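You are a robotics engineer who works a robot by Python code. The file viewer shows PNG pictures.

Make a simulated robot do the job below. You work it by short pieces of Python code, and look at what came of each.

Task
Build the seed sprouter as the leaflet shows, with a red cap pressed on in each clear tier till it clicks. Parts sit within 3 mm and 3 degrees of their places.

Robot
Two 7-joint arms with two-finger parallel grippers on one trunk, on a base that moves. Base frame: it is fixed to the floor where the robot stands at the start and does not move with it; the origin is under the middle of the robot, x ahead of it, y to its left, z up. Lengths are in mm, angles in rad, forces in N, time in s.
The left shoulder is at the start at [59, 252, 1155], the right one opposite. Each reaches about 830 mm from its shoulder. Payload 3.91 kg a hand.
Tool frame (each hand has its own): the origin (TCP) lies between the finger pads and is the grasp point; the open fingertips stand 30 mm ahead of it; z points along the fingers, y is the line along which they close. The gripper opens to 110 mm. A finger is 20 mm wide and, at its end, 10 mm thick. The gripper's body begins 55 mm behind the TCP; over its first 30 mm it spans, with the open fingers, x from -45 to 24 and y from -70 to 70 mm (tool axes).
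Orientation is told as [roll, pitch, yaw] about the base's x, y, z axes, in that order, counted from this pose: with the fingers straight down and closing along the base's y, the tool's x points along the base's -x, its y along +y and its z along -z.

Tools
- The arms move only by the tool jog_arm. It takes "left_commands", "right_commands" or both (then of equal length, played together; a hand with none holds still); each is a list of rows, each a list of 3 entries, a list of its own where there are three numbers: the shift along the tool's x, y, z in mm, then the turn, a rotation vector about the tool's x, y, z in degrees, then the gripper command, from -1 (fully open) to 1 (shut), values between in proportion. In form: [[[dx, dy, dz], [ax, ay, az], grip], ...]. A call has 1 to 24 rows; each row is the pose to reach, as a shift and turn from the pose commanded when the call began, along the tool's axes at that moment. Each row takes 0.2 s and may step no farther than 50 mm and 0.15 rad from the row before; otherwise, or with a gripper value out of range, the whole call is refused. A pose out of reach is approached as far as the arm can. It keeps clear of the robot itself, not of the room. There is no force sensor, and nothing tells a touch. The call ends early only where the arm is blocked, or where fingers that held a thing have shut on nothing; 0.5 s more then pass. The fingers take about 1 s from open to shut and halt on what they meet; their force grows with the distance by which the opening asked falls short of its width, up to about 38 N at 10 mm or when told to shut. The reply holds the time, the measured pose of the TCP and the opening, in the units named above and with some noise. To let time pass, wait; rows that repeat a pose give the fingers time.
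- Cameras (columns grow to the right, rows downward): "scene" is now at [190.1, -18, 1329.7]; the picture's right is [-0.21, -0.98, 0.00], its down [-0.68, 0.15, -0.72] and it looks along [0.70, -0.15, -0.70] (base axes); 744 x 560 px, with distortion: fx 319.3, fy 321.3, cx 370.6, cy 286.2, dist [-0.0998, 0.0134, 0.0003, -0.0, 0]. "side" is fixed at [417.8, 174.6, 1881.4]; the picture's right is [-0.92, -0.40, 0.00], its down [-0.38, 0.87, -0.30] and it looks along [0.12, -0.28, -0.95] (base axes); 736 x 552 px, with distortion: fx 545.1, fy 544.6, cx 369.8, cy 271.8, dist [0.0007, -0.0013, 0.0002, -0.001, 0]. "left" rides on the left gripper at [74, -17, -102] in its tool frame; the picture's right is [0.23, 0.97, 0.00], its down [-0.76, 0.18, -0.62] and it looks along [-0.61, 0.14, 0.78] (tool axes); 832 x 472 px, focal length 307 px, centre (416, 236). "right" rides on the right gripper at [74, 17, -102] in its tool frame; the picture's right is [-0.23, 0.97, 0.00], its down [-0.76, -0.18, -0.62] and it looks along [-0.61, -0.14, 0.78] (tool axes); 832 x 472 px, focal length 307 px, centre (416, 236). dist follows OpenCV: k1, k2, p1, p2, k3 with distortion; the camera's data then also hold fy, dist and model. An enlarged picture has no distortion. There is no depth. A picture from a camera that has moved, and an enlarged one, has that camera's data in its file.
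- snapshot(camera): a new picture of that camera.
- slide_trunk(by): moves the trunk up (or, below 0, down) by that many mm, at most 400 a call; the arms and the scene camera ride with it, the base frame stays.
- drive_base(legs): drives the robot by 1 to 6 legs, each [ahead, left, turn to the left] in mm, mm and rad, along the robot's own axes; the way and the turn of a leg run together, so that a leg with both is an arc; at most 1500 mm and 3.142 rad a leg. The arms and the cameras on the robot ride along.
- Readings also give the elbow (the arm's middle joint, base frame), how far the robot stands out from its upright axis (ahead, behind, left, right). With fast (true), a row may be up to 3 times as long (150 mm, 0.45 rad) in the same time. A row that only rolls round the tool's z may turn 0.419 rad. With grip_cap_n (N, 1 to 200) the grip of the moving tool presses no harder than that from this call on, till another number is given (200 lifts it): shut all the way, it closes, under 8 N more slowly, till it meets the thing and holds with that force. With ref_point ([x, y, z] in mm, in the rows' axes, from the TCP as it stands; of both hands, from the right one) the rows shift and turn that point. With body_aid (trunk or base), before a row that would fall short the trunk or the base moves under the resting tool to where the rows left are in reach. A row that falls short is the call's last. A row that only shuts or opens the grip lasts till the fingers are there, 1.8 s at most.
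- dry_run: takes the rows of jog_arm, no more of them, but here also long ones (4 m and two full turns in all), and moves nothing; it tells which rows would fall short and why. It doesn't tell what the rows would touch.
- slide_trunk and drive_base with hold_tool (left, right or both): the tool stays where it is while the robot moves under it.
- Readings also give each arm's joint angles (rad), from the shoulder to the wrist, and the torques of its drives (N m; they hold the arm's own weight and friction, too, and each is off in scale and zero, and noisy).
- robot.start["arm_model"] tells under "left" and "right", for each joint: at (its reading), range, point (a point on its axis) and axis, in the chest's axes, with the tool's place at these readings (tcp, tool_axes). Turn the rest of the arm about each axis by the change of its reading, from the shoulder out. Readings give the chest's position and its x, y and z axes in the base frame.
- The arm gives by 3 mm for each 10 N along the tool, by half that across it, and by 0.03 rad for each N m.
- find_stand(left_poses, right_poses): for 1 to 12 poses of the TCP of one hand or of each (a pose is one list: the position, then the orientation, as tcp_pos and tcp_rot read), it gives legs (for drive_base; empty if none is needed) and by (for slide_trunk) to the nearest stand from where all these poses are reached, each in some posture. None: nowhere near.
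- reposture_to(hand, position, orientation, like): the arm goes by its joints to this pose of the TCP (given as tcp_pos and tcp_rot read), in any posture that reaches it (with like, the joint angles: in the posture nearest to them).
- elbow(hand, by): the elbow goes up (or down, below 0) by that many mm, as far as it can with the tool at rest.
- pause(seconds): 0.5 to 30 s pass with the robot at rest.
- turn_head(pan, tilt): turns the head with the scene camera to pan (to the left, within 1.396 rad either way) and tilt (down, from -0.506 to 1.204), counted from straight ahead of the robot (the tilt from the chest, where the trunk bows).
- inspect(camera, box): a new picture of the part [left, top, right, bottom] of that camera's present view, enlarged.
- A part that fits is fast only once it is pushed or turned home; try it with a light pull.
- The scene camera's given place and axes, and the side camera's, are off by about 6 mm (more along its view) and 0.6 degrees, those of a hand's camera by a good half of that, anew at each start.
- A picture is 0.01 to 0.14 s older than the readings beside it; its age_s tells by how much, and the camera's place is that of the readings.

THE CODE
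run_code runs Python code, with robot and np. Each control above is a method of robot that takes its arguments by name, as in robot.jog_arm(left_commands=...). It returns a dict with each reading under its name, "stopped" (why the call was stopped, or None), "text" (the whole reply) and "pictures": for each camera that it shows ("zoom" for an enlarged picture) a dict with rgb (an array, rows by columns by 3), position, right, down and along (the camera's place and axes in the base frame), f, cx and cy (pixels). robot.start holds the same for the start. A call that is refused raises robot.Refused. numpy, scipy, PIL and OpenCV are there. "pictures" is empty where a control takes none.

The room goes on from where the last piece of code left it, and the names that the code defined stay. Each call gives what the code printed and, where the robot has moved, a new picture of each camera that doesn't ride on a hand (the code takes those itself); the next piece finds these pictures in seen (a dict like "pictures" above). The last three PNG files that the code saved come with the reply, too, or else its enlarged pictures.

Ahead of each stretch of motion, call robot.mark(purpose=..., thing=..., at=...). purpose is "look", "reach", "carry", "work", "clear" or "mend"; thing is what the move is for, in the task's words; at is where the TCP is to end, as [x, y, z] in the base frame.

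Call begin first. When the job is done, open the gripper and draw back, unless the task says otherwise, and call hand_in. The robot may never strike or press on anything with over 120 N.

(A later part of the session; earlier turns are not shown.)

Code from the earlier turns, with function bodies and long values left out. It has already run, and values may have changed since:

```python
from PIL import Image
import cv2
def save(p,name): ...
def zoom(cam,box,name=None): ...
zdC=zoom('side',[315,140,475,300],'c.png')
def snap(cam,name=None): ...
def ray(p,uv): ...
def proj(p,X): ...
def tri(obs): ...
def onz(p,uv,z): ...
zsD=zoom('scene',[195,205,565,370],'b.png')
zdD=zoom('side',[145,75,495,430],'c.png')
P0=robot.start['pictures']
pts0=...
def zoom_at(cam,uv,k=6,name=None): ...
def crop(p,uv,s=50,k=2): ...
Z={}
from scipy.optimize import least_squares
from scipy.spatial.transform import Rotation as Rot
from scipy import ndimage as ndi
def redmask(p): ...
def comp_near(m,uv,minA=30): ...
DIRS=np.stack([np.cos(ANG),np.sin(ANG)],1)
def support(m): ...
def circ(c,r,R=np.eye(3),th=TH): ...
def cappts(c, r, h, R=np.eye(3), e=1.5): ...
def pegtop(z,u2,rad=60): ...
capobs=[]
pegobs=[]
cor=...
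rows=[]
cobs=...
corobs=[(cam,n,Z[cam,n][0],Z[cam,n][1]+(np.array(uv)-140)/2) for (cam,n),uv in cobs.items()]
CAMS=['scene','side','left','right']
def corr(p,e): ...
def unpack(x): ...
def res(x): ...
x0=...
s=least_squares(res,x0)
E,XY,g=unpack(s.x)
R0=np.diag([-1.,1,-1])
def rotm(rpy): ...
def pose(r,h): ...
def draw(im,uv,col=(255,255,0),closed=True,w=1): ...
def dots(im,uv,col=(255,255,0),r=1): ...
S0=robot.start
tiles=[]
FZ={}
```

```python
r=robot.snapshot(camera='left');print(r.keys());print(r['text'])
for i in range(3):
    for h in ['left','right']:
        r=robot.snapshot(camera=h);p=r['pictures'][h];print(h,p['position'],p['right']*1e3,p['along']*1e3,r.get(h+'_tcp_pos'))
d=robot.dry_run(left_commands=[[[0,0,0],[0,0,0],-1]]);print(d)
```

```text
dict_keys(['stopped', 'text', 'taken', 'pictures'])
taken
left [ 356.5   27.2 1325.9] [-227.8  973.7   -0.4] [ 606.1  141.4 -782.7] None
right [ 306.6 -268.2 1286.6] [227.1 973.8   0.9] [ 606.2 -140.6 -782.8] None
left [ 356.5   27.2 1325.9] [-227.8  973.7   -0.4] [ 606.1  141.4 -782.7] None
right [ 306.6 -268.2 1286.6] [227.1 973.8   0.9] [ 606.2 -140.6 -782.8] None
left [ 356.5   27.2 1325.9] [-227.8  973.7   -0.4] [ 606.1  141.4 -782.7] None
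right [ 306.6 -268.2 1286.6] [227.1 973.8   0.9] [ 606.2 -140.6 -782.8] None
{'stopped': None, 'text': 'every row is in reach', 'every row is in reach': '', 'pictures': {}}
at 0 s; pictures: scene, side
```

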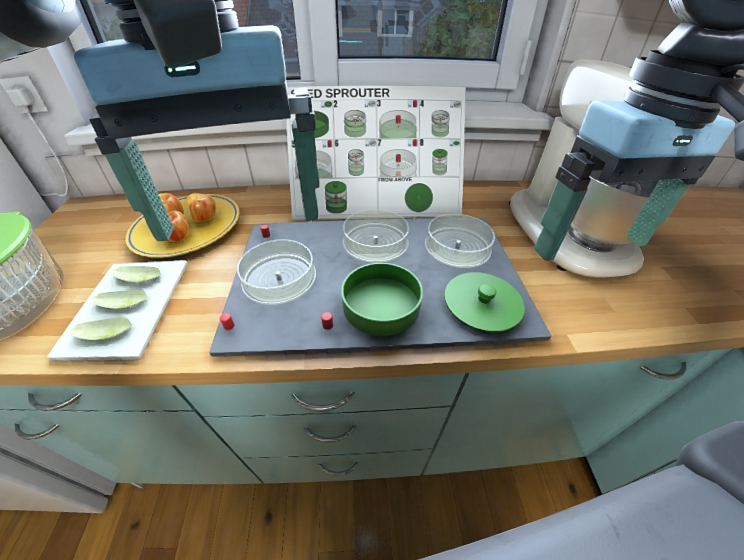

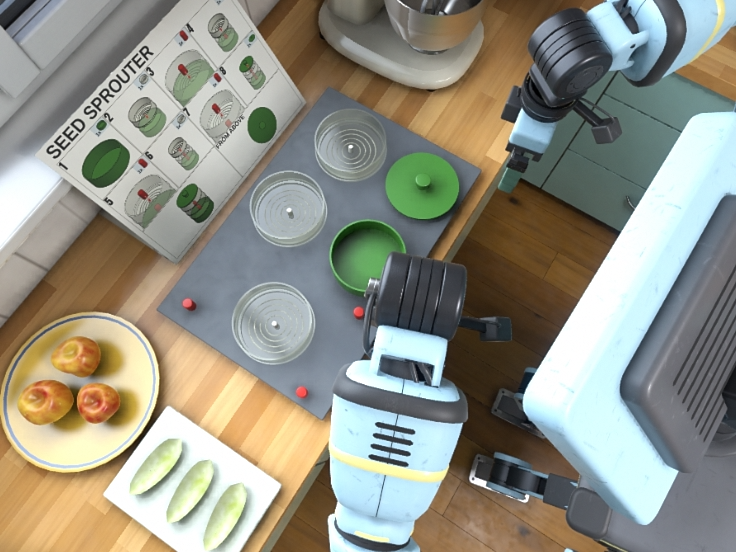

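```python
fo={('left','left',-1):[(10,(234,122)),(-10,(232,277))],('left','left',1):[(10,(186,120)),(-10,(121,244))],
('right','right',-1):[(10,(192,119)),(-10,(257,239))],('right','right',1):[(10,(142,119)),(-10,(144,272))],
('scene','left',1):[(10,(243,251)),(-10,(271,180))],('scene','left',-1):[(10,(198,258))],('scene','right',1):[(10,(262,249))],('scene','right',-1):[(10,(223,247)),(-10,(147,193))]}
finobs=[(cam,h,sg,np.sign(xx),FZ[cam,h,sg][0],FZ[cam,h,sg][1]+np.array(uv)-200) for (cam,h,sg),l in fo.items() for xx,uv in l]
def res2(x):
    r=list(res(x[:48]));E,XY,g=unpack(x[:48])
    fx,fy,fz=x[48:51];off={'left':x[51:54],'right':x[54:57]}
    r+=[(fx-10)/.7,(fy-55)/.7,(fz-30)/.7]+list(x[51:57]/1.0)
    for cam,h,sg,sx,z,uv in finobs:
        t,R=pose(S0,h)
        r+=list((proj(corr(z,E[cam]),t+off[h]+R0@np.array([sx*fx,sg*fy,fz]))[0]-uv)/2)
    return np.array(r)
s2=least_squares(res2,np.r_[s.x,10,55,30,np.zeros(6)]);E,XY,g=unpack(s2.x[:48])
print(E);print(XY);print(g,s2.x[48:]);print(s2.cost);print(s2.fun[-28:])
print(np.sqrt(np.diag(np.linalg.inv(s2.jac.T@s2.jac))))
zm=g[0]
# close views of base, tiers and lid
ZZ={}
for cam,n,X,k in [('scene','A',[*XY['pegA'],940],6),('side','A',[*XY['pegA'],940],5.5),('scene','B',[*XY['pegB'],940],6),('side','B',[*XY['pegB'],940],6),('scene','C',[*XY['pegC'],940],6),('side','C',[*XY['pegC'],940],6),('scene','base',[545,-115,940],6),('side','base',[545,-115,940],6),('scene','lid',[517,-296,935],6),('side','lid',[517,-296,935],6),('left','A',[*XY['pegA'],940],4.5),('left','base',[545,-115,940],3.5),('right','base',[545,-115,940],3.5),('right','lid',[517,-296,935],4)]:
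    ZZ[cam,n]=zoom_at(cam,proj(corr(P0[cam],E[cam]),X)[0],k)
def up(im,k=2): return cv2.resize(im,None,fx=k,fy=k,interpolation=cv2.INTER_CUBIC)
Image.fromarray(up(ZZ['scene','A']['rgb'])).save('a.png');Image.fromarray(up(ZZ['scene','base']['rgb'])).save('b.png');Image.fromarray(up(ZZ['scene','lid']['rgb'])).save('c.png')
```

```text
{'scene': array([-5.59, -6.28, -9.06, -0.35,  0.66,  0.13]), 'side': array([-1.78,  2.16,  5.38, -0.03, -0.22,  0.27]), 'left': array([-0.47,  2.88, -3.07, -0.38,  0.35, -0.22]), 'right': array([ 0.  , -2.13,  0.11,  0.15,  0.01, -0.2 ])}
{'capF': array([812.48,  85.83]), 'capL': array([562.  , 145.53]), 'capM': array([528.75, -18.23]), 'pegA': array([656.33,  58.17]), 'pegB': array([ 726.36, -146.49]), 'pegC': array([ 674.52, -313.73]), 'cFL': array([868.04, 115.97]), 'cFR': array([ 778.47, -435.66]), 'cNR': array([ 424.28, -378.14]), 'cNL': array([513.73, 173.67])}
[922.38 942.46   8.95  24.15] [ 9.87 55.7  30.34 -0.09 -0.75 -0.42 -0.29  0.09 -0.27]
26.97193021101737
[-0.09  0.15  0.12 -0.91 -0.01  0.45 -0.72  0.1  -0.48 -0.02  0.51  1.1   0.26  0.14 -0.4  -1.25 -0.77 -0.42  0.03 -0.57 -0.21  0.78  0.47  0.58 -0.21 -0.71
 -0.59 -0.37]
[0.82 0.87 1.13 0.09 0.08 0.06 2.64 2.54 2.83 0.15 0.16 0.09 0.81 0.83 0.96 0.12 0.09 0.07 0.85 0.79 1.05 0.1  0.09 0.06 2.18 1.24 1.28 1.28 1.12 0.82 1.56
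 1.06 1.81 0.91 1.62 1.15 2.51 1.46 2.14 1.71 1.01 1.3  1.2  1.42 1.67 1.64 0.1  0.41 0.1  0.23 0.65 0.74 0.8  0.72 0.73 0.83 0.73]
at 0 s; pictures: a.png, b.png, c.png
```

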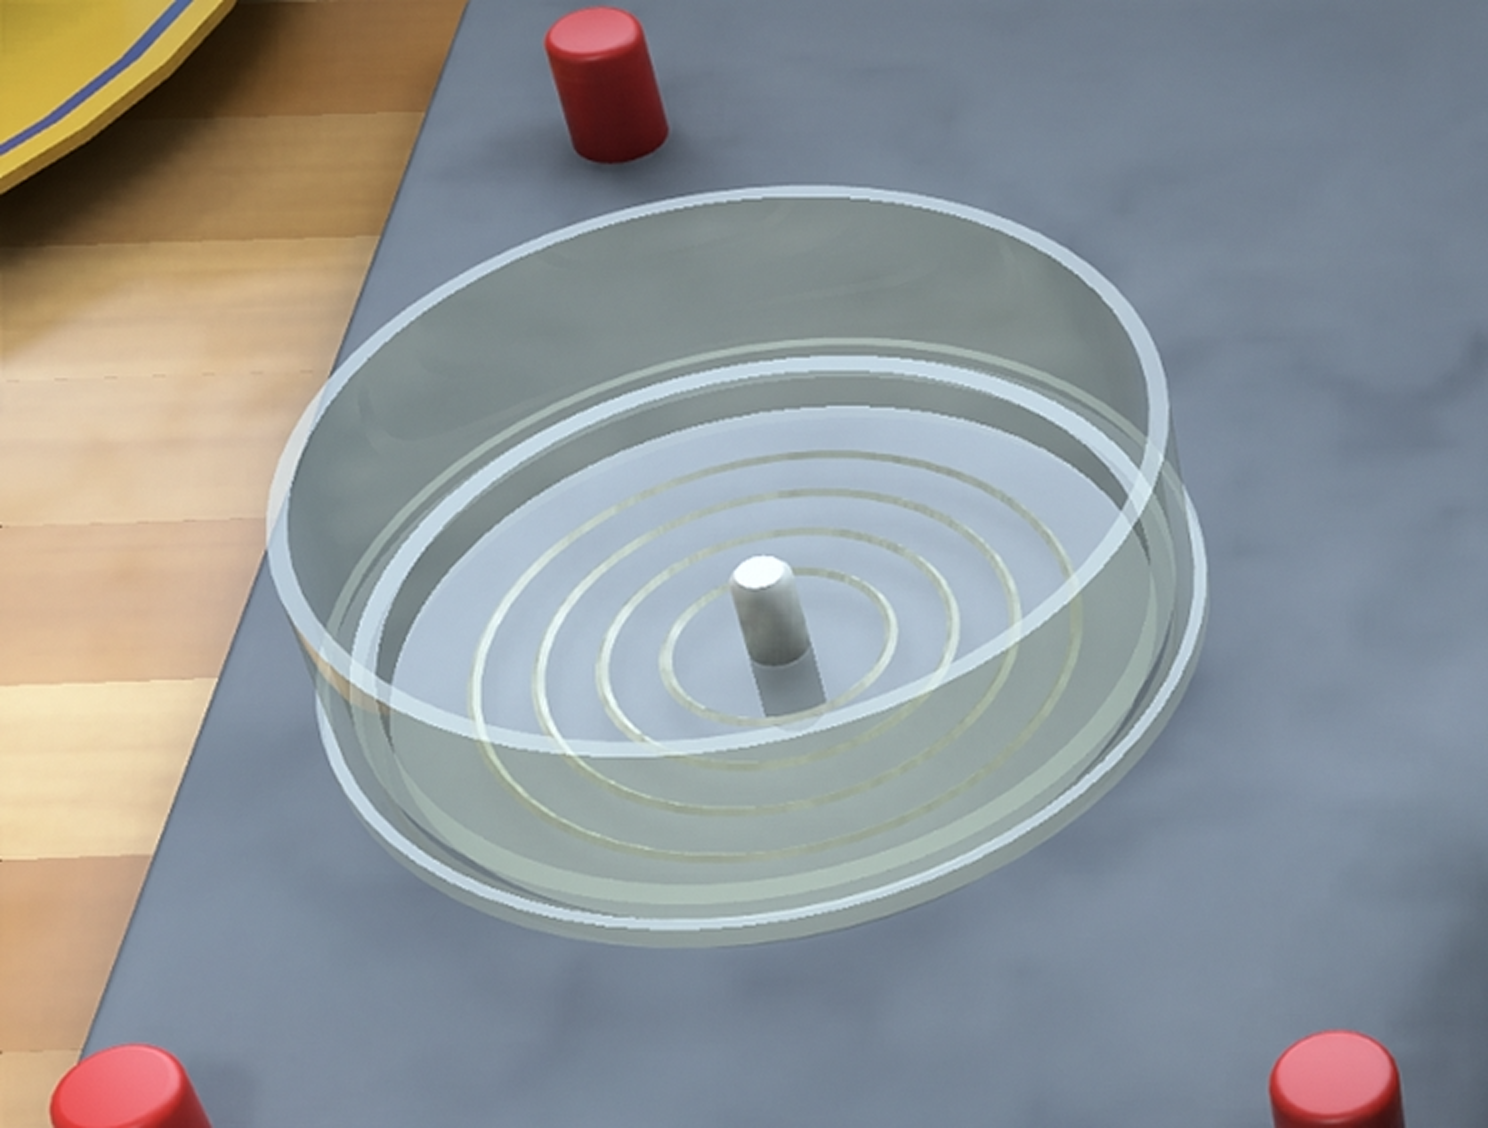

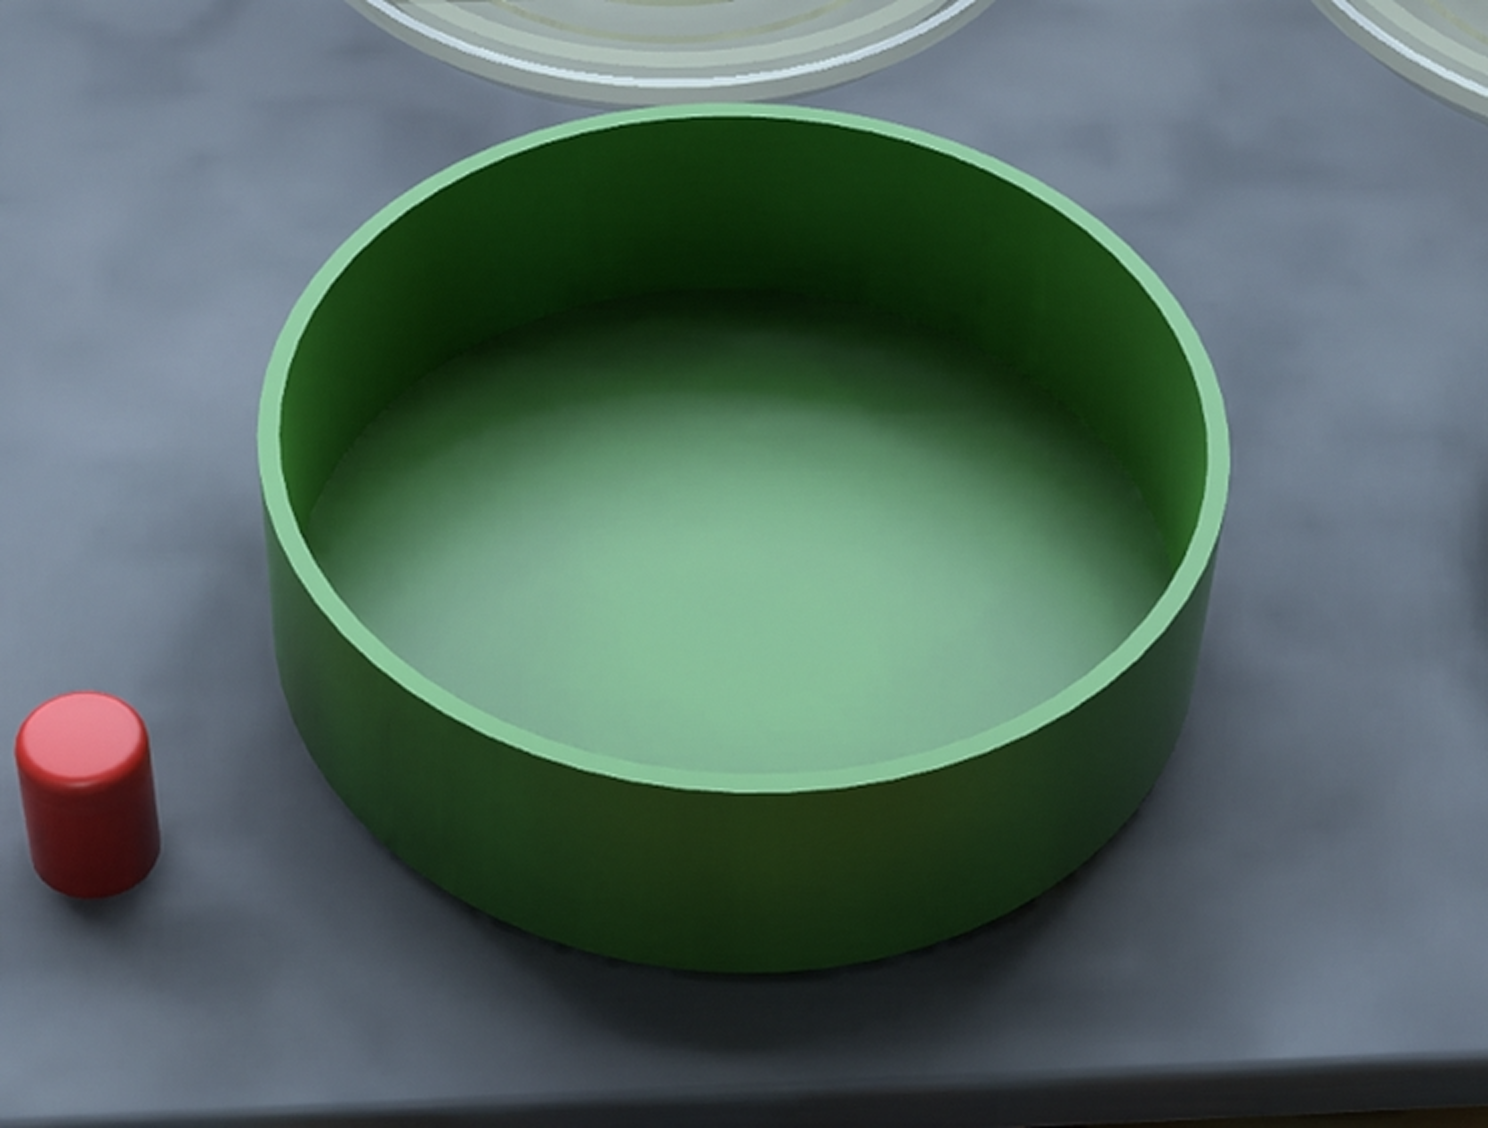

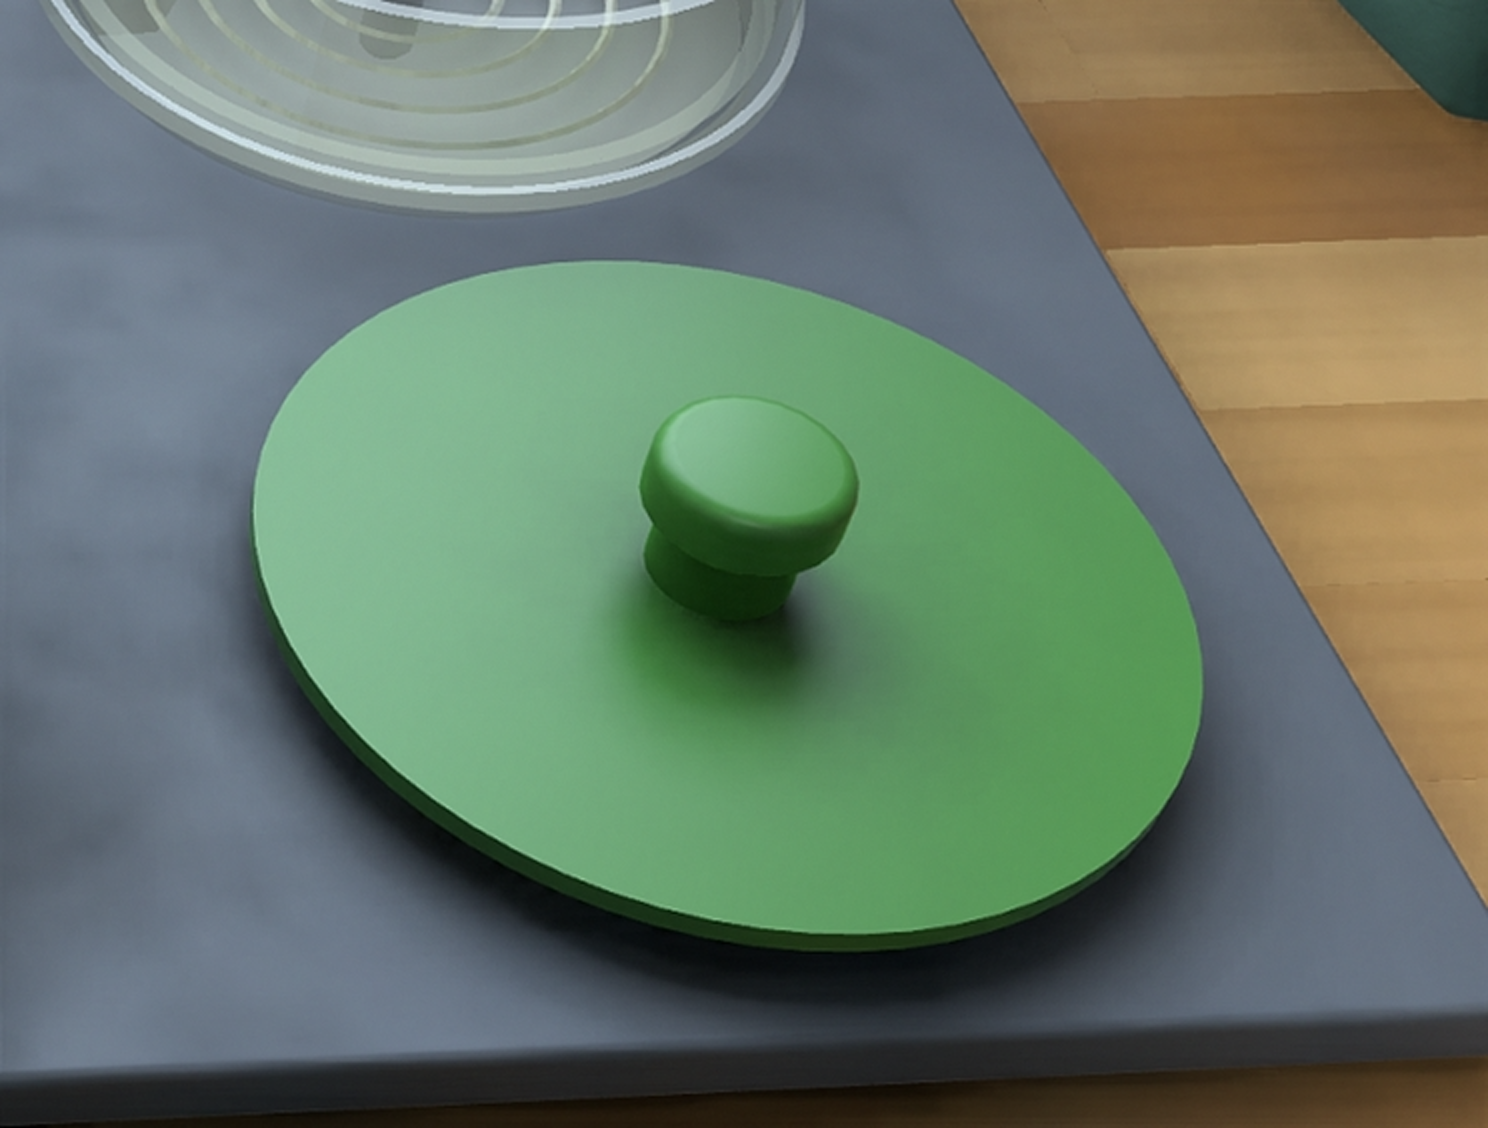

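```python
def C(cam,p): return corr(p,E[cam])
def fitcirc(obs,c=None,r=None,z=None,x0=(600,0,60,950)):
    x0=np.array(x0,float);fix={}
    if c is not None: fix[0],fix[1]=c
    if r is not None: fix[2]=r
    if z is not None: fix[3]=z
    free=[i for i in range(4) if i not in fix]
    def full(v):
        x=x0.copy();x[free]=v
        for k in fix:x[k]=fix[k]
        return x
    def f(v):
        x=full(v);return [np.linalg.norm(onz(p,uv,x[3])[:2]-x[:2])-x[2] for p,uv in obs]
    s=least_squares(f,x0[free]);return full(s.x),np.std(s.fun)
q=C('scene',ZZ['scene','A'])
def o2(q,l): return [(q,(np.array(u)+0.5)/2-0.5) for u in l]
cA=XY['pegA']
for n,l in {'rim outer':[(805,184),(267,520),(1170,405),(630,757)],'rim inner':[(805,197),(288,520),(1149,405),(630,741)],'flange top outer':[(1207,575),(660,930),(317,690),(850,338)],'flange bottom':[(665,947),(1209,600)],'ledge outer':[(850,356),(352,665)],'ledge inner':[(850,371),(376,660)],'floor edge':[(850,406),(392,690)],'ring4':[(830,454),(474,695),(730,857),(1077,630)],'ring1':[(665,662),(893,628),(765,721)],'peg base':[(777,665),(810,640),(750,650)]}.items():
    x,sd=fitcirc(o2(q,l),c=cA);print(n,x[2].round(1),(x[3]-zm).round(1),round(sd,2))
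q=C('scene',ZZ['scene','base'])
ro=o2(q,[(730,103),(258,435),(1230,460),(765,793),(385,665),(1120,680)])
bo=o2(q,[(760,972),(500,916),(1030,905),(330,782)])
ro+= [(C('side',zdC),u) for u in [(275,273),(143,395),(405,385)]]
xb,sd=fitcirc(ro);print('base rim',xb,sd)
print(fitcirc(bo,c=xb[:2],r=xb[2]),fitcirc(o2(q,[(730,117),(280,435),(1208,460),(765,773)]),z=xb[3]))
q=C('scene',ZZ['scene','lid'])
lo=o2(q,[(605,260),(254,505),(1203,680),(840,934)])+[(C('side',zdC),u) for u in [(461,42),(335,158),(588,158)]]
xl,sd=fitcirc(lo);print('lid',xl,sd, fitcirc(o2(q,[(840,951)]),c=xl[:2],r=xl[2]))
print('knob top',fitcirc(o2(q,[(740,398),(664,445),(846,472),(765,518)]),c=xl[:2],x0=(0,0,12,960)),'knob low',fitcirc(o2(q,[(765,575),(641,495),(830,560)]),c=xl[:2],x0=(0,0,12,950)),'neck',fitcirc(o2(q,[(735,620),(644,558),(790,595)]),c=xl[:2],x0=(0,0,12,935)))
```

```text
rim outer 68.2 45.9 0.09
rim inner 64.9 45.8 0.08
flange top outer 70.1 11.6 0.02
flange bottom 70.0 7.7 0.0
ledge outer 64.9 11.8 0.0
ledge inner 61.4 11.2 0.0
floor edge 61.0 3.7 0.0
ring4 48.0 3.8 0.1
ring1 18.2 4.0 0.07
peg base 4.8 3.7 0.08
base rim [ 553.29 -116.37   67.92  962.51] 0.3028550457084357
(array([ 553.29, -116.37,   67.92,  924.39]), np.float64(0.3058930761751033)) (array([ 553.33, -116.15,   64.86,  962.51]), np.float64(0.12825768147520158))
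lid [ 378.38  113.73  233.01 1358.6 ] 11.42563672807832 (array([ 378.38,  113.73,  233.01, 1222.14]), np.float64(0.0))
knob top (array([ 378.38,  113.73,  227.21, 1340.52]), np.float64(2.0097183471152322e-14)) knob low (array([ 378.38,  113.73,  227.21, 1340.52]), np.float64(0.0)) neck (array([ 378.38,  113.73,  227.21, 1340.52]), np.float64(2.8516291087598065e-13))
at 0 s; pictures: none, as the robot has not moved
```

```python
xl,sd=fitcirc(lo,x0=(517,-296,70,934));print('lid',xl,sd, fitcirc(o2(q,[(840,951)]),c=xl[:2],r=xl[2],x0=(0,0,0,930)))
print('knob top',fitcirc(o2(q,[(740,398),(664,445),(846,472),(765,518)]),c=xl[:2],x0=(0,0,12,960)),'knob low',fitcirc(o2(q,[(765,575),(641,495),(830,560)]),c=xl[:2],x0=(0,0,12,950)),'neck',fitcirc(o2(q,[(735,620),(644,558),(790,595)]),c=xl[:2],x0=(0,0,12,935)))
def rimpts(q,c,R=np.eye(3),rm=66.5,hw=1.5,search=3.0,n=120,thr=8):
    # centre line of the bright top face of a rim, searched radially
    g=cv2.GaussianBlur(q['rgb'].astype(np.float32)[...,2],(0,0),0.7);H,W=g.shape
    dr=np.arange(-search-hw-1,search+hw+1.001,0.1);out=[]
    for th in np.linspace(0,2*np.pi,n,endpoint=False):
        d=R@np.array([np.cos(th),np.sin(th),0]);uv=proj(q,np.array(c)+np.outer(rm+dr,d))
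        if uv.min()<2 or uv[:,0].max()>W-3 or uv[:,1].max()>H-3: continue
        v=ndi.map_coordinates(g,[uv[:,1],uv[:,0]],order=1);gr=ndi.gaussian_filter1d(v,2.5,order=1)*10
        k=int(round(hw*10));a=gr[:-2*k];b=-gr[2*k:];sc=np.sqrt(np.clip(a,0,None)*np.clip(b,0,None));i=sc.argmax()
        if sc[i]>thr and 3<i<len(sc)-4: out.append(uv[i+k])
    return out
def fitrim(qs,c0,tilt=False,R=np.eye(3),rm=66.5,search=3.0,zfix=None,rfree=False,verbose=True):
    c=np.array(c0,float);w=np.zeros(2);r=rm
    for it in range(3):
        Rr=Rot.from_rotvec([*w,0]).as_matrix()@R
        obs=[(q,rimpts(q,c,Rr,rm=r,search=search if it==0 else 1.2)) for q in qs]
        O=np.array([ray(q,u)[0] for q,l in obs for u in l]);D=np.array([ray(q,u)[1] for q,l in obs for u in l])
        def f(x):
            n=(Rot.from_rotvec([x[3],x[4],0]).as_matrix()@R)[:,2]
            X=O+D*(((x[:3]-O)@n)/(D@n))[:,None]
            return np.r_[np.linalg.norm(X-x[:3],axis=1)-x[5],x[3:5]*(1 if tilt else 1e4),(x[5]-rm)*(0.01 if rfree else 100),0 if zfix is None else (x[2]-zfix)*100]
        s=least_squares(f,np.r_[c,w,r],loss='cauchy',f_scale=0.6 if it==0 else 0.25);c=s.x[:3];w=s.x[3:5];r=s.x[5]
    if verbose: print('rim',c,'r',r.round(2),'tilt',np.degrees(w),'n',[len(l) for q,l in obs],'mad',np.median(np.abs(s.fun)).round(2))
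    return c,Rot.from_rotvec([*w,0]).as_matrix()@R
for n,c0 in [('base',xb[[0,1,3]]),('A',[*XY['pegA'],zm+46]),('B',[*XY['pegB'],zm+46]),('C',[*XY['pegC'],zm+46])]:
    print(n)
    qs=[C(cam,z) for (cam,m),z in ZZ.items() if m==n]
    fitrim(qs,c0,rfree=True);fitrim(qs,c0,tilt=True)
    for q_ in qs: fitrim([q_],c0)
```

```text
lid [ 517.67 -295.39   70.12  934.77] 0.10034656375004475 (array([ 517.67, -295.39,   70.12,  930.95]), np.float64(0.0))
knob top (array([ 517.67, -295.39,   12.91,  958.18]), np.float64(0.576262977589207)) knob low (array([ 517.67, -295.39,   15.4 ,  949.35]), np.float64(0.09324477786231494)) neck (array([ 517.67, -295.39,   11.06,  934.79]), np.float64(0.08128897837631847))
base
rim [ 553.25 -116.02  962.68] r 66.48 tilt [ 0. -0.] n [120, 77, 97, 68] mad 0.1
rim [ 553.25 -116.03  962.68] r 66.5 tilt [ 0.06 -0.01] n [120, 77, 97, 68] mad 0.1
rim [ 553.41 -116.04  962.56] r 66.5 tilt [-0.  0.] n [120] mad 0.0
rim [ 553.4  -116.27  962.13] r 66.5 tilt [0. 0.] n [76] mad 0.02
rim [ 553.42 -116.17  962.17] r 66.5 tilt [-0. -0.] n [97] mad 0.0
rim [ 553.07 -116.13  962.86] r 66.5 tilt [ 0. -0.] n [68] mad 0.01
A
rim [656.03  58.19 968.52] r 66.48 tilt [-0. -0.] n [119, 111, 95] mad 0.1
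rim [656.04  58.2  968.5 ] r 66.5 tilt [-0.01  0.  ] n [119, 111, 95] mad 0.1
rim [655.97  58.27 968.56] r 66.5 tilt [-0.  0.] n [119] mad 0.0
rim [656.21  58.13 967.87] r 66.5 tilt [0. 0.] n [111] mad 0.0
rim [656.17  58.09 968.31] r 66.5 tilt [-0. -0.] n [95] mad 0.0
B
rim [ 726.1  -146.33  968.62] r 66.46 tilt [-0.  0.] n [98, 110] mad 0.01
rim [ 726.11 -146.34  968.61] r 66.5 tilt [0.02 0.05] n [99, 110] mad 0.02
rim [ 726.18 -146.4   968.58] r 66.5 tilt [-0.  0.] n [98] mad 0.0
rim [ 726.45 -146.65  967.62] r 66.5 tilt [0. 0.] n [110] mad 0.01
C
rim [ 674.19 -313.58  968.8 ] r 66.47 tilt [-0. -0.] n [119, 113] mad 0.0
rim [ 674.22 -313.6   968.78] r 66.5 tilt [0.02 0.01] n [119, 113] mad 0.09
rim [ 674.24 -313.61  968.76] r 66.5 tilt [-0. -0.] n [119] mad 0.0
rim [ 674.43 -314.01  968.  ] r 66.5 tilt [0. 0.] n [113] mad 0.0
at 0 s; pictures: none, as the robot has not moved
```

```python
zm=922.5
BASE=np.array([553.3,-116.1,962.6]);TA=np.array([656.05,58.2]);TB=np.array([726.15,-146.4]);TC=np.array([674.25,-313.65]);LID=np.array([517.7,-295.4])
def show(r): print({k:v for k,v in r.items() if k not in('pictures','text')})
Lp=[[590,58,970,0,0,0],[528.7,-18,957,0,0,0],[562,145,957,0,0,0],[553,-116,992,0,0,0],[553,-116,1130,0,0,0],[487,-116,1002,0,0,0]]
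Rp=[[660,-146,970,0,0,0],[608,-313,970,0,0,0],[517,-295,970,0,0,0],[553,-116,1140,0,0,0],[487,-116,1040,0,0,0]]
show(robot.find_stand(left_poses=Lp,right_poses=Rp))
show(robot.find_stand(left_poses=Lp+[[812.5,86,957,0,0,0]],right_poses=Rp))
z=zoom('side',[400,300,736,552],'a.png')
q=C('side',P0['side'])
for u in [(493,405),(471,470),(490,520)]: print(onz(q,u,20))
qs=C('scene',P0['scene'])
print('counter edge',onz(qs,(200,372),914),onz(qs,(550,352),914),'floor line',onz(qs,(262,484),0),onz(qs,(425,475),0),onz(qs,(262,484),100),onz(qs,(425,475),100))
```

```text
{'stopped': None, 'legs': [[150.0, 0.0, 0.0]], 'by': 0.0}
{'stopped': None, 'legs': [[225.0, 75.0, 0.0], [0.0, 0.0, -0.262]], 'by': 0.0}
[101.56 -95.25  20.  ]
[ 99.04 124.03  20.  ]
[ -5.76 238.75  20.  ]
counter edge [485.85 187.17 914.  ] [ 401.36 -363.03  914.  ] floor line [568.98 315.97   0.  ] [ 470.81 -298.57    0.  ] [540.65 291.5  100.  ] [ 449.8  -277.19  100.  ]
at 0 s; pictures: scene, side, a.png
```

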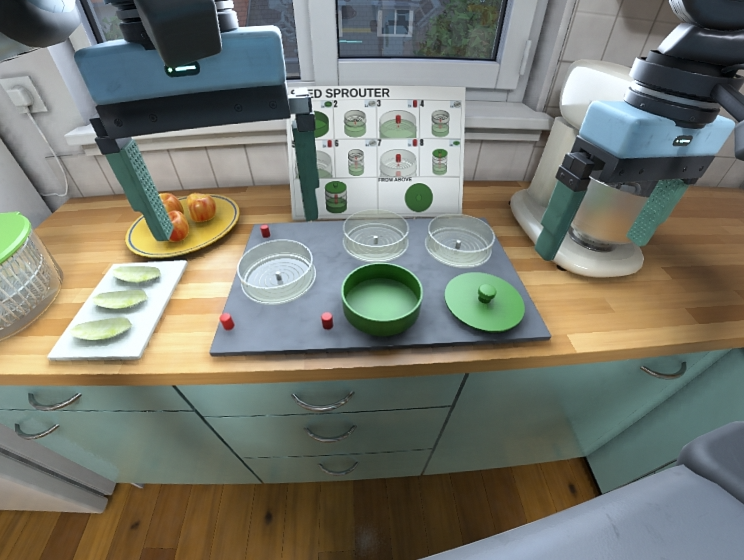

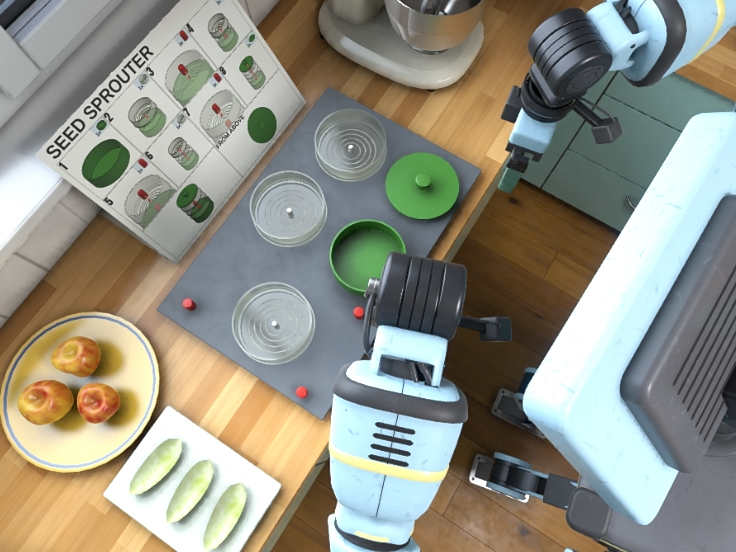

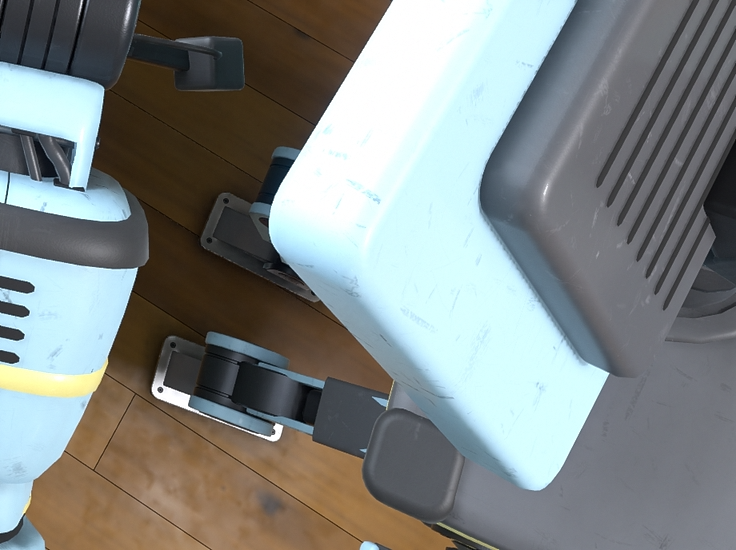

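```python
AM=robot.start['arm_model']
def fk(h,q):
    m=AM[h];R=np.eye(3);t=np.zeros(3);pts=[]
    for i in range(7):
        p=np.array(m['point'][i]);a=np.array(m['axis'][i]);a=a/np.linalg.norm(a)
        pts.append(R@p+t)
        Ri=Rot.from_rotvec(a*(q[i]-m['at'][i])).as_matrix();t=t+R@(p-Ri@p);R=R@Ri
    return R@np.array(m['tcp'])+t,R@np.array(m['tool_axes']).T,np.array(pts)
def Rz(a): return Rot.from_euler('z',a).as_matrix()
CH0=np.array(S0['chest position']);CA0=np.array(S0['chest axes']).T
def ik(h,stand,pos,yaw,q0=None):
    ch=Rz(stand[2])@CH0+[stand[0],stand[1],0];ca=Rz(stand[2])@CA0
    pt=ca.T@(np.array(pos)-ch);Rt=ca.T@Rz(yaw)@R0;rg=np.array(AM[h]['range']);q0=np.array(AM[h]['at']) if q0 is None else q0
    def f(q):
        p,R,_=fk(h,q);return np.r_[p-pt,200*Rot.from_matrix(R@Rt.T).as_rotvec(),0.5*(q-q0)]
    s=least_squares(f,q0,bounds=(rg[:,0],rg[:,1]));pts=fk(h,s.x)[2]@ca.T+ch
    return np.linalg.norm(s.fun[:6]),s.x,pts[3]
def wall(c,yaw,sg): return np.array(c[:2])+sg*66.3*np.array([-np.sin(yaw),np.cos(yaw)])
for st in [(160,-50,-0.16),(190,-50,-0.16)]:
    print(st);yl=-0.16;yr=-0.16
    T=[('left',[812.5,86,960],-0.16),('left',[812.5,86,1100],-0.16),('left',[562,145,960],-.16),('left',[529,-18,960],-.16),('left',[553,-116,996],-.16),('left',[553,-116,1140],-.16),('left',[*wall(TA,yl,1),970],yl),('left',[*wall(BASE,yl,1),1110],yl),
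       ('right',[*wall(TB,yr,-1),970],yr),('right',[*wall(TC,yr,-1),970],yr),('right',[*wall(BASE,yr,-1),1080],yr),('right',[*LID,970],yr),('right',[553,-116,1160],yr)]
    for h,p,y in T:
        e,q,el=ik(h,st,p,y);print(h,np.round(p),round(e,1),q,el.round())
    show(robot.find_stand(left_poses=[[*(Rz(-st[2])@(np.array(p)-[st[0],st[1],0])).tolist(),0,0,y-st[2]] for h,p,y in T if h=='left'],right_poses=[[*(Rz(-st[2])@(np.array(p)-[st[0],st[1],0])).tolist(),0,0,y-st[2]] for h,p,y in T if h=='right']))
# neighbours: mixer, leaflet
qs=C('scene',P0['scene']);qd=C('side',P0['side'])
print('leaflet bottom R',tri([(C('scene',zsD),(530,143)),(C('side',zdD),(346,42))]),'bottom L',tri([(C('scene',zsD),(199,150)),(C('side',zdD),(147,292))]))
print('leaflet top L',tri([(qs,(288,88)),(qd,(36,153))]))
print('mixer foot',[onz(qd,u,935).round() for u in [(320,20),(345,55),(400,82),(440,88),(470,65),(484,35)]])
z=zoom('scene',[490,40,744,290],'a.png');z=zoom('side',[300,0,560,190],'b.png')
```

```text
(160, -50, -0.16)
left [812.  86. 960.] 0.0 [ 2.05  0.55 -1.67  1.19  1.64 -1.51  0.64] [ 578.  286. 1167.]
left [ 812.   86. 1100.] 0.0 [ 2.25  0.5  -1.59  1.09  1.72 -1.75  0.6 ] [ 574.  272. 1230.]
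left [562 145 960] 0.0 [ 2.07  1.11 -1.67  2.34  1.57 -1.52  1.23] [ 477.  441. 1165.]
left [529 -18 960] 0.0 [ 2.05  0.55 -1.64  2.22  1.58 -1.51  1.67] [ 578.  286. 1167.]
left [ 553 -116  996] 0.0 [ 2.13  0.25 -1.61  1.89  1.68 -1.53  1.63] [ 591.  190. 1195.]
left [ 553 -116 1140] 0.0 [ 2.37  0.23 -1.44  1.74  1.95 -1.71  1.56] [ 571.  187. 1276.]
left [667. 124. 970.] 0.0 [ 2.08  0.92 -1.65  1.93  1.61 -1.53  1.02] [ 521.  395. 1170.]
left [ 564.  -51. 1110.] 0.0 [ 2.31  0.44 -1.46  1.93  1.91 -1.7   1.53] [ 572.  254. 1252.]
right [ 716. -212.  970.] 68.4 [-1.14  2.57  1.57  1.67  1.55 -1.34  1.09] [ 445. -510. 1155.]
right [ 664. -379.  970.] 0.0 [-0.62  2.57  0.79  1.59  2.03 -1.12  0.74] [ 413. -512. 1280.]
right [ 543. -182. 1080.] 26.8 [-0.81  2.57  1.57  2.06  1.89 -1.51  1.49] [ 430. -508. 1250.]
right [ 518. -295.  970.] 0.0 [-0.39  2.57  0.71  2.22  1.9  -0.93  1.26] [ 378. -508. 1335.]
right [ 553 -116 1160] 78.8 [-0.62  2.57  1.57  2.02  2.06 -1.37  1.46] [ 407. -504. 1302.]
{'stopped': None, 'legs': [[75.0, 225.0, 0.0], [0.0, 0.0, -0.262]], 'by': 0.0}
(190, -50, -0.16)
left [812.  86. 960.] 0.0 [ 2.06  0.62 -1.67  1.37  1.63 -1.51  0.75] [ 600.  309. 1167.]
left [ 812.   86. 1100.] 0.0 [ 2.25  0.58 -1.57  1.27  1.73 -1.76  0.71] [ 596.  297. 1228.]
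left [562 145 960] 0.0 [ 2.07  1.13 -1.67  2.44  1.56 -1.53  1.31] [ 500.  447. 1164.]
left [529 -18 960] 0.0 [ 2.05  0.52 -1.63  2.3   1.57 -1.52  1.77] [ 610.  279. 1166.]
left [ 553 -116  996] 0.0 [ 2.13  0.24 -1.6   1.97  1.68 -1.52  1.73] [ 620.  185. 1197.]
left [ 553 -116 1140] 0.0 [ 2.38  0.23 -1.43  1.83  1.99 -1.69  1.65] [ 598.  185. 1282.]
left [667. 124. 970.] 0.0 [ 2.08  0.96 -1.65  2.05  1.6  -1.54  1.09] [ 542.  406. 1170.]
left [ 564.  -51. 1110.] 0.0 [ 2.32  0.43 -1.44  2.02  1.94 -1.68  1.62] [ 601.  253. 1257.]
right [ 716. -212.  970.] 54.1 [-1.13  2.57  1.57  1.73  1.55 -1.39  1.15] [ 475. -510. 1156.]
right [ 664. -379.  970.] 0.0 [-0.51  2.57  0.66  1.73  2.08 -1.03  0.77] [ 427. -512. 1306.]
right [ 543. -182. 1080.] 20.5 [-0.78  2.57  1.57  2.14  1.92 -1.5   1.57] [ 457. -507. 1258.]
right [ 518. -295.  970.] 0.0 [-0.33  2.56  0.67  2.33  1.87 -0.89  1.33] [ 396. -509. 1347.]
right [ 553 -116 1160] 71.7 [-0.58  2.57  1.57  2.07  2.11 -1.36  1.51] [ 431. -503. 1312.]
{'stopped': None, 'legs': [[0.0, 75.0, 0.0]], 'by': 0.0}
leaflet bottom R (array([ 808.56, -388.32,  913.35]), [0.5, 0.5]) bottom L (array([878.38,  24.86, 915.5 ]), [1.5, 1.5])
leaflet top L (array([1030.53,   -5.64, 1171.01]), [1.4, 1.4])
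mixer foot [array([ 859., -570.,  935.]), array([ 774., -509.,  935.]), array([ 644., -493.,  935.]), array([ 564., -511.,  935.]), array([ 527., -587.,  935.]), array([ 526., -670.,  935.])]
at 0 s; pictures: scene, side, a.png, b.png
```

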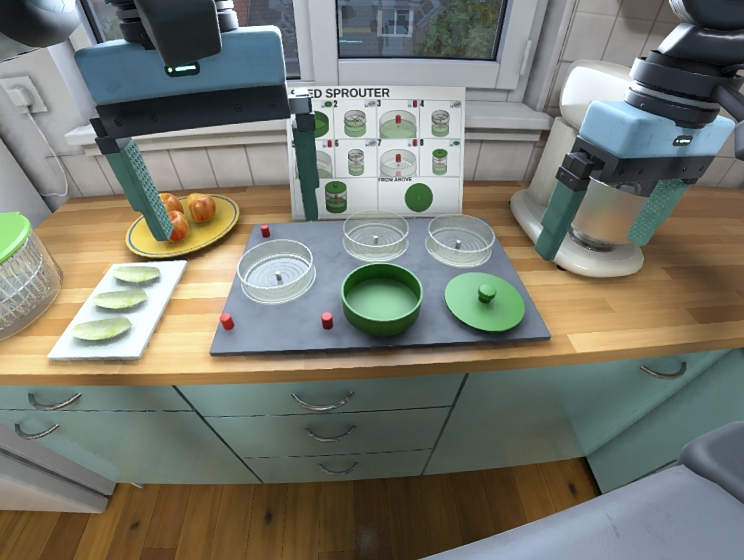

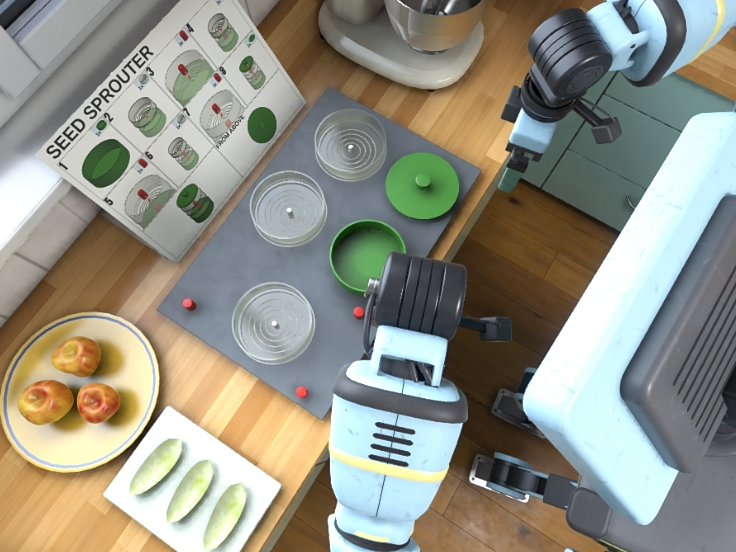

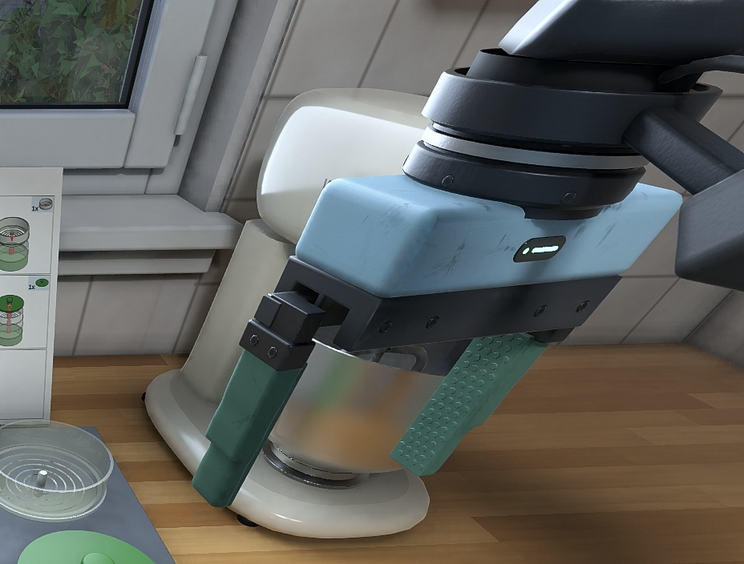

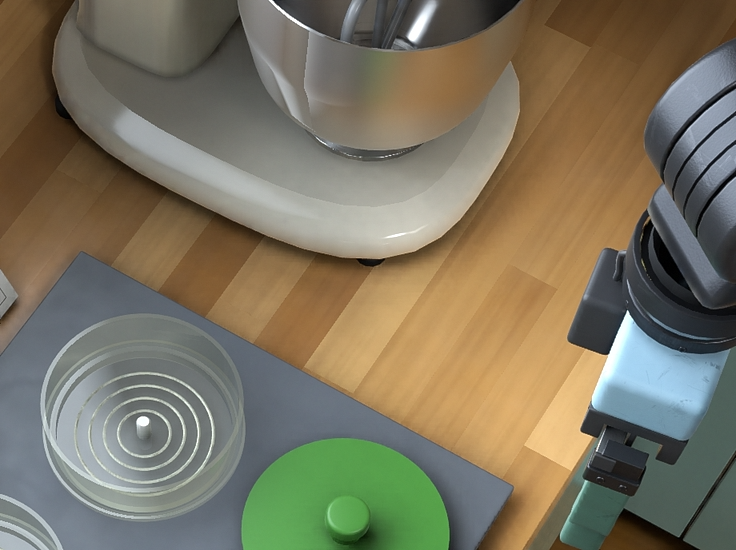

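```python
qr=C('right',P0['right'])
print('L corner floor',onz(qs,(585,457),0),onz(qs,(600,492),0),onz(qr,(240,60),0),onz(qr,(220,3),0),'top corner',onz(qr,(8,127),914))
for st in [(130,-60,-0.45),(150,-70,-0.4),(110,-70,-0.5)]:
    print(st,'right tcp',(Rz(st[2])@np.array(S0['right_tcp_pos'])+[st[0],st[1],0]).round(),'left',(Rz(st[2])@np.array(S0['left_tcp_pos'])+[st[0],st[1],0]).round());y=-0.3
    T=[([812.5,86,960],y),([812.5,86,1100],y),([562,145,960],y),([529,-18,960],-.9),([553,-116,996],-.6),([553,-116,1150],y),([*wall(TA,y,1),970],y),([*wall(BASE,y,1),1110],y),
       ([*wall(TB,y,1),970],y),([*wall(TC,y,1),970],y),([*LID,970],y),([*LID,1140],y)]
    for p,yy in T:
        e,q,el=ik('left',st,p,yy);print(np.round(p),round(e,1),q,el.round())
    show(robot.find_stand(left_poses=[[*(Rz(-st[2])@(np.array(p)-[st[0],st[1],0])).tolist(),0,0,yy-st[2]] for p,yy in T]))
```

```text
L corner floor [ 362.07 -962.04    0.  ] [ 230.17 -939.16    0.  ] [ 347.01 -942.64    0.  ] [ 182.73 -912.42    0.  ] top corner [ 317.83 -775.93  914.  ]
(130, -60, -0.45) right tcp [ 348. -485. 1185.] left [ 537. -205. 1225.]
[812.  86. 960.] 0.0 [ 2.07  1.03 -1.69  1.43  1.61 -1.52  0.55] [ 588.  297. 1166.]
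[ 812.   86. 1100.] 0.0 [ 2.29  0.97 -1.59  1.34  1.68 -1.81  0.53] [ 589.  284. 1214.]
[562 145 960] 0.0 [ 2.13  1.61 -1.72  2.47  1.55 -1.56  1.01] [ 453.  434. 1154.]
[529 -18 960] 0.0 [ 2.06  0.98 -1.65  2.42  1.56 -1.52  0.98] [ 595.  283. 1165.]
[ 553 -116  996] 0.0 [ 2.11  0.67 -1.59  2.12  1.66 -1.57  1.3 ] [ 623.  185. 1184.]
[ 553 -116 1150] 0.0 [ 2.37  0.62 -1.42  1.95  1.99 -1.79  1.55] [ 607.  178. 1263.]
[676. 122. 970.] 0.0 [ 2.12  1.37 -1.69  2.05  1.59 -1.56  0.83] [ 518.  387. 1164.]
[ 573.  -53. 1110.] 0.0 [ 2.31  0.85 -1.45  2.11  1.92 -1.76  1.46] [ 601.  247. 1231.]
[746. -83. 970.] 0.0 [ 2.08  0.72 -1.66  1.52  1.62 -1.53  0.95] [ 621.  199. 1172.]
[ 694. -250.  970.] 0.0 [ 2.07  0.26 -1.67  1.21  1.66 -1.51  1.1 ] [ 613.   47. 1175.]
[ 518. -295.  970.] 0.0 [ 2.09  0.11 -1.66  1.59  1.65 -1.49  1.63] [ 596.    2. 1182.]
[ 518. -295. 1140.] 0.0 [ 2.36  0.08 -1.49  1.44  1.91 -1.72  1.55] [ 573.    3. 1274.]
{'stopped': None, 'legs': [], 'by': 0.0}
(150, -70, -0.4) right tcp [ 389. -484. 1185.] left [ 564. -195. 1225.]
[812.  86. 960.] 0.0 [ 2.07  1.   -1.68  1.48  1.61 -1.52  0.58] [ 593.  303. 1166.]
[ 812.   86. 1100.] 0.0 [ 2.28  0.95 -1.58  1.39  1.69 -1.81  0.55] [ 594.  291. 1214.]
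[562 145 960] 0.0 [ 2.13  1.58 -1.72  2.5   1.55 -1.56  1.02] [ 456.  435. 1155.]
[529 -18 960] 0.0 [ 2.05  0.93 -1.65  2.45  1.56 -1.52  1.02] [ 605.  281. 1164.]
[ 553 -116  996] 0.0 [ 2.11  0.62 -1.58  2.15  1.67 -1.56  1.33] [ 633.  182. 1185.]
[ 553 -116 1150] 0.0 [ 2.38  0.58 -1.41  1.98  2.01 -1.77  1.57] [ 615.  177. 1267.]
[676. 122. 970.] 0.0 [ 2.12  1.34 -1.68  2.09  1.59 -1.55  0.85] [ 523.  390. 1164.]
[ 573.  -53. 1110.] 0.0 [ 2.31  0.8  -1.44  2.14  1.94 -1.75  1.48] [ 609.  247. 1235.]
[746. -83. 970.] 0.0 [ 2.08  0.68 -1.66  1.57  1.62 -1.53  0.98] [ 630.  203. 1172.]
[ 694. -250.  970.] 0.0 [ 2.07  0.22 -1.67  1.27  1.66 -1.51  1.14] [ 624.   50. 1175.]
[ 518. -295.  970.] 0.0 [ 2.1   0.06 -1.66  1.62  1.66 -1.49  1.66] [ 605.   -0. 1183.]
[ 518. -295. 1140.] 0.0 [ 2.37  0.04 -1.48  1.47  1.93 -1.71  1.58] [ 582.    2. 1278.]
{'stopped': None, 'legs': [], 'by': 0.0}
(110, -70, -0.5) right tcp [ 307. -505. 1185.] left [ 510. -236. 1225.]
[812.  86. 960.] 0.0 [ 2.08  1.09 -1.69  1.38  1.61 -1.52  0.49] [ 575.  283. 1165.]
[ 812.   86. 1100.] 0.0 [ 2.3   1.03 -1.6   1.29  1.65 -1.82  0.46] [ 577.  270. 1211.]
[562 145 960] 0.0 [ 2.14  1.71 -1.72  2.43  1.55 -1.58  0.92] [ 428.  423. 1149.]
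[529 -18 960] 0.0 [ 2.07  1.11 -1.67  2.42  1.56 -1.52  0.91] [ 573.  287. 1165.]
[ 553 -116  996] 0.0 [ 2.11  0.78 -1.59  2.14  1.66 -1.57  1.25] [ 609.  187. 1182.]
[ 553 -116 1150] 0.0 [ 2.37  0.73 -1.42  1.97  1.98 -1.81  1.51] [ 597.  177. 1255.]
[676. 122. 970.] 0.0 [ 2.13  1.45 -1.69  2.02  1.58 -1.57  0.76] [ 500.  375. 1161.]
[ 573.  -53. 1110.] 0.0 [ 2.31  0.95 -1.45  2.11  1.92 -1.79  1.41] [ 585.  246. 1224.]
[746. -83. 970.] 0.0 [ 2.08  0.8  -1.67  1.51  1.62 -1.53  0.91] [ 609.  193. 1171.]
[ 694. -250.  970.] 0.0 [ 2.07  0.36 -1.67  1.25  1.65 -1.52  1.08] [ 607.   46. 1174.]
[ 518. -295.  970.] 0.0 [ 2.09  0.22 -1.66  1.65  1.64 -1.5   1.62] [ 594.    3. 1180.]
[ 518. -295. 1140.] 0.0 [ 2.35  0.19 -1.49  1.5   1.9  -1.73  1.55] [ 573.    2. 1271.]
{'stopped': None, 'legs': [], 'by': 0.0}
at 0 s; pictures: scene, side
```

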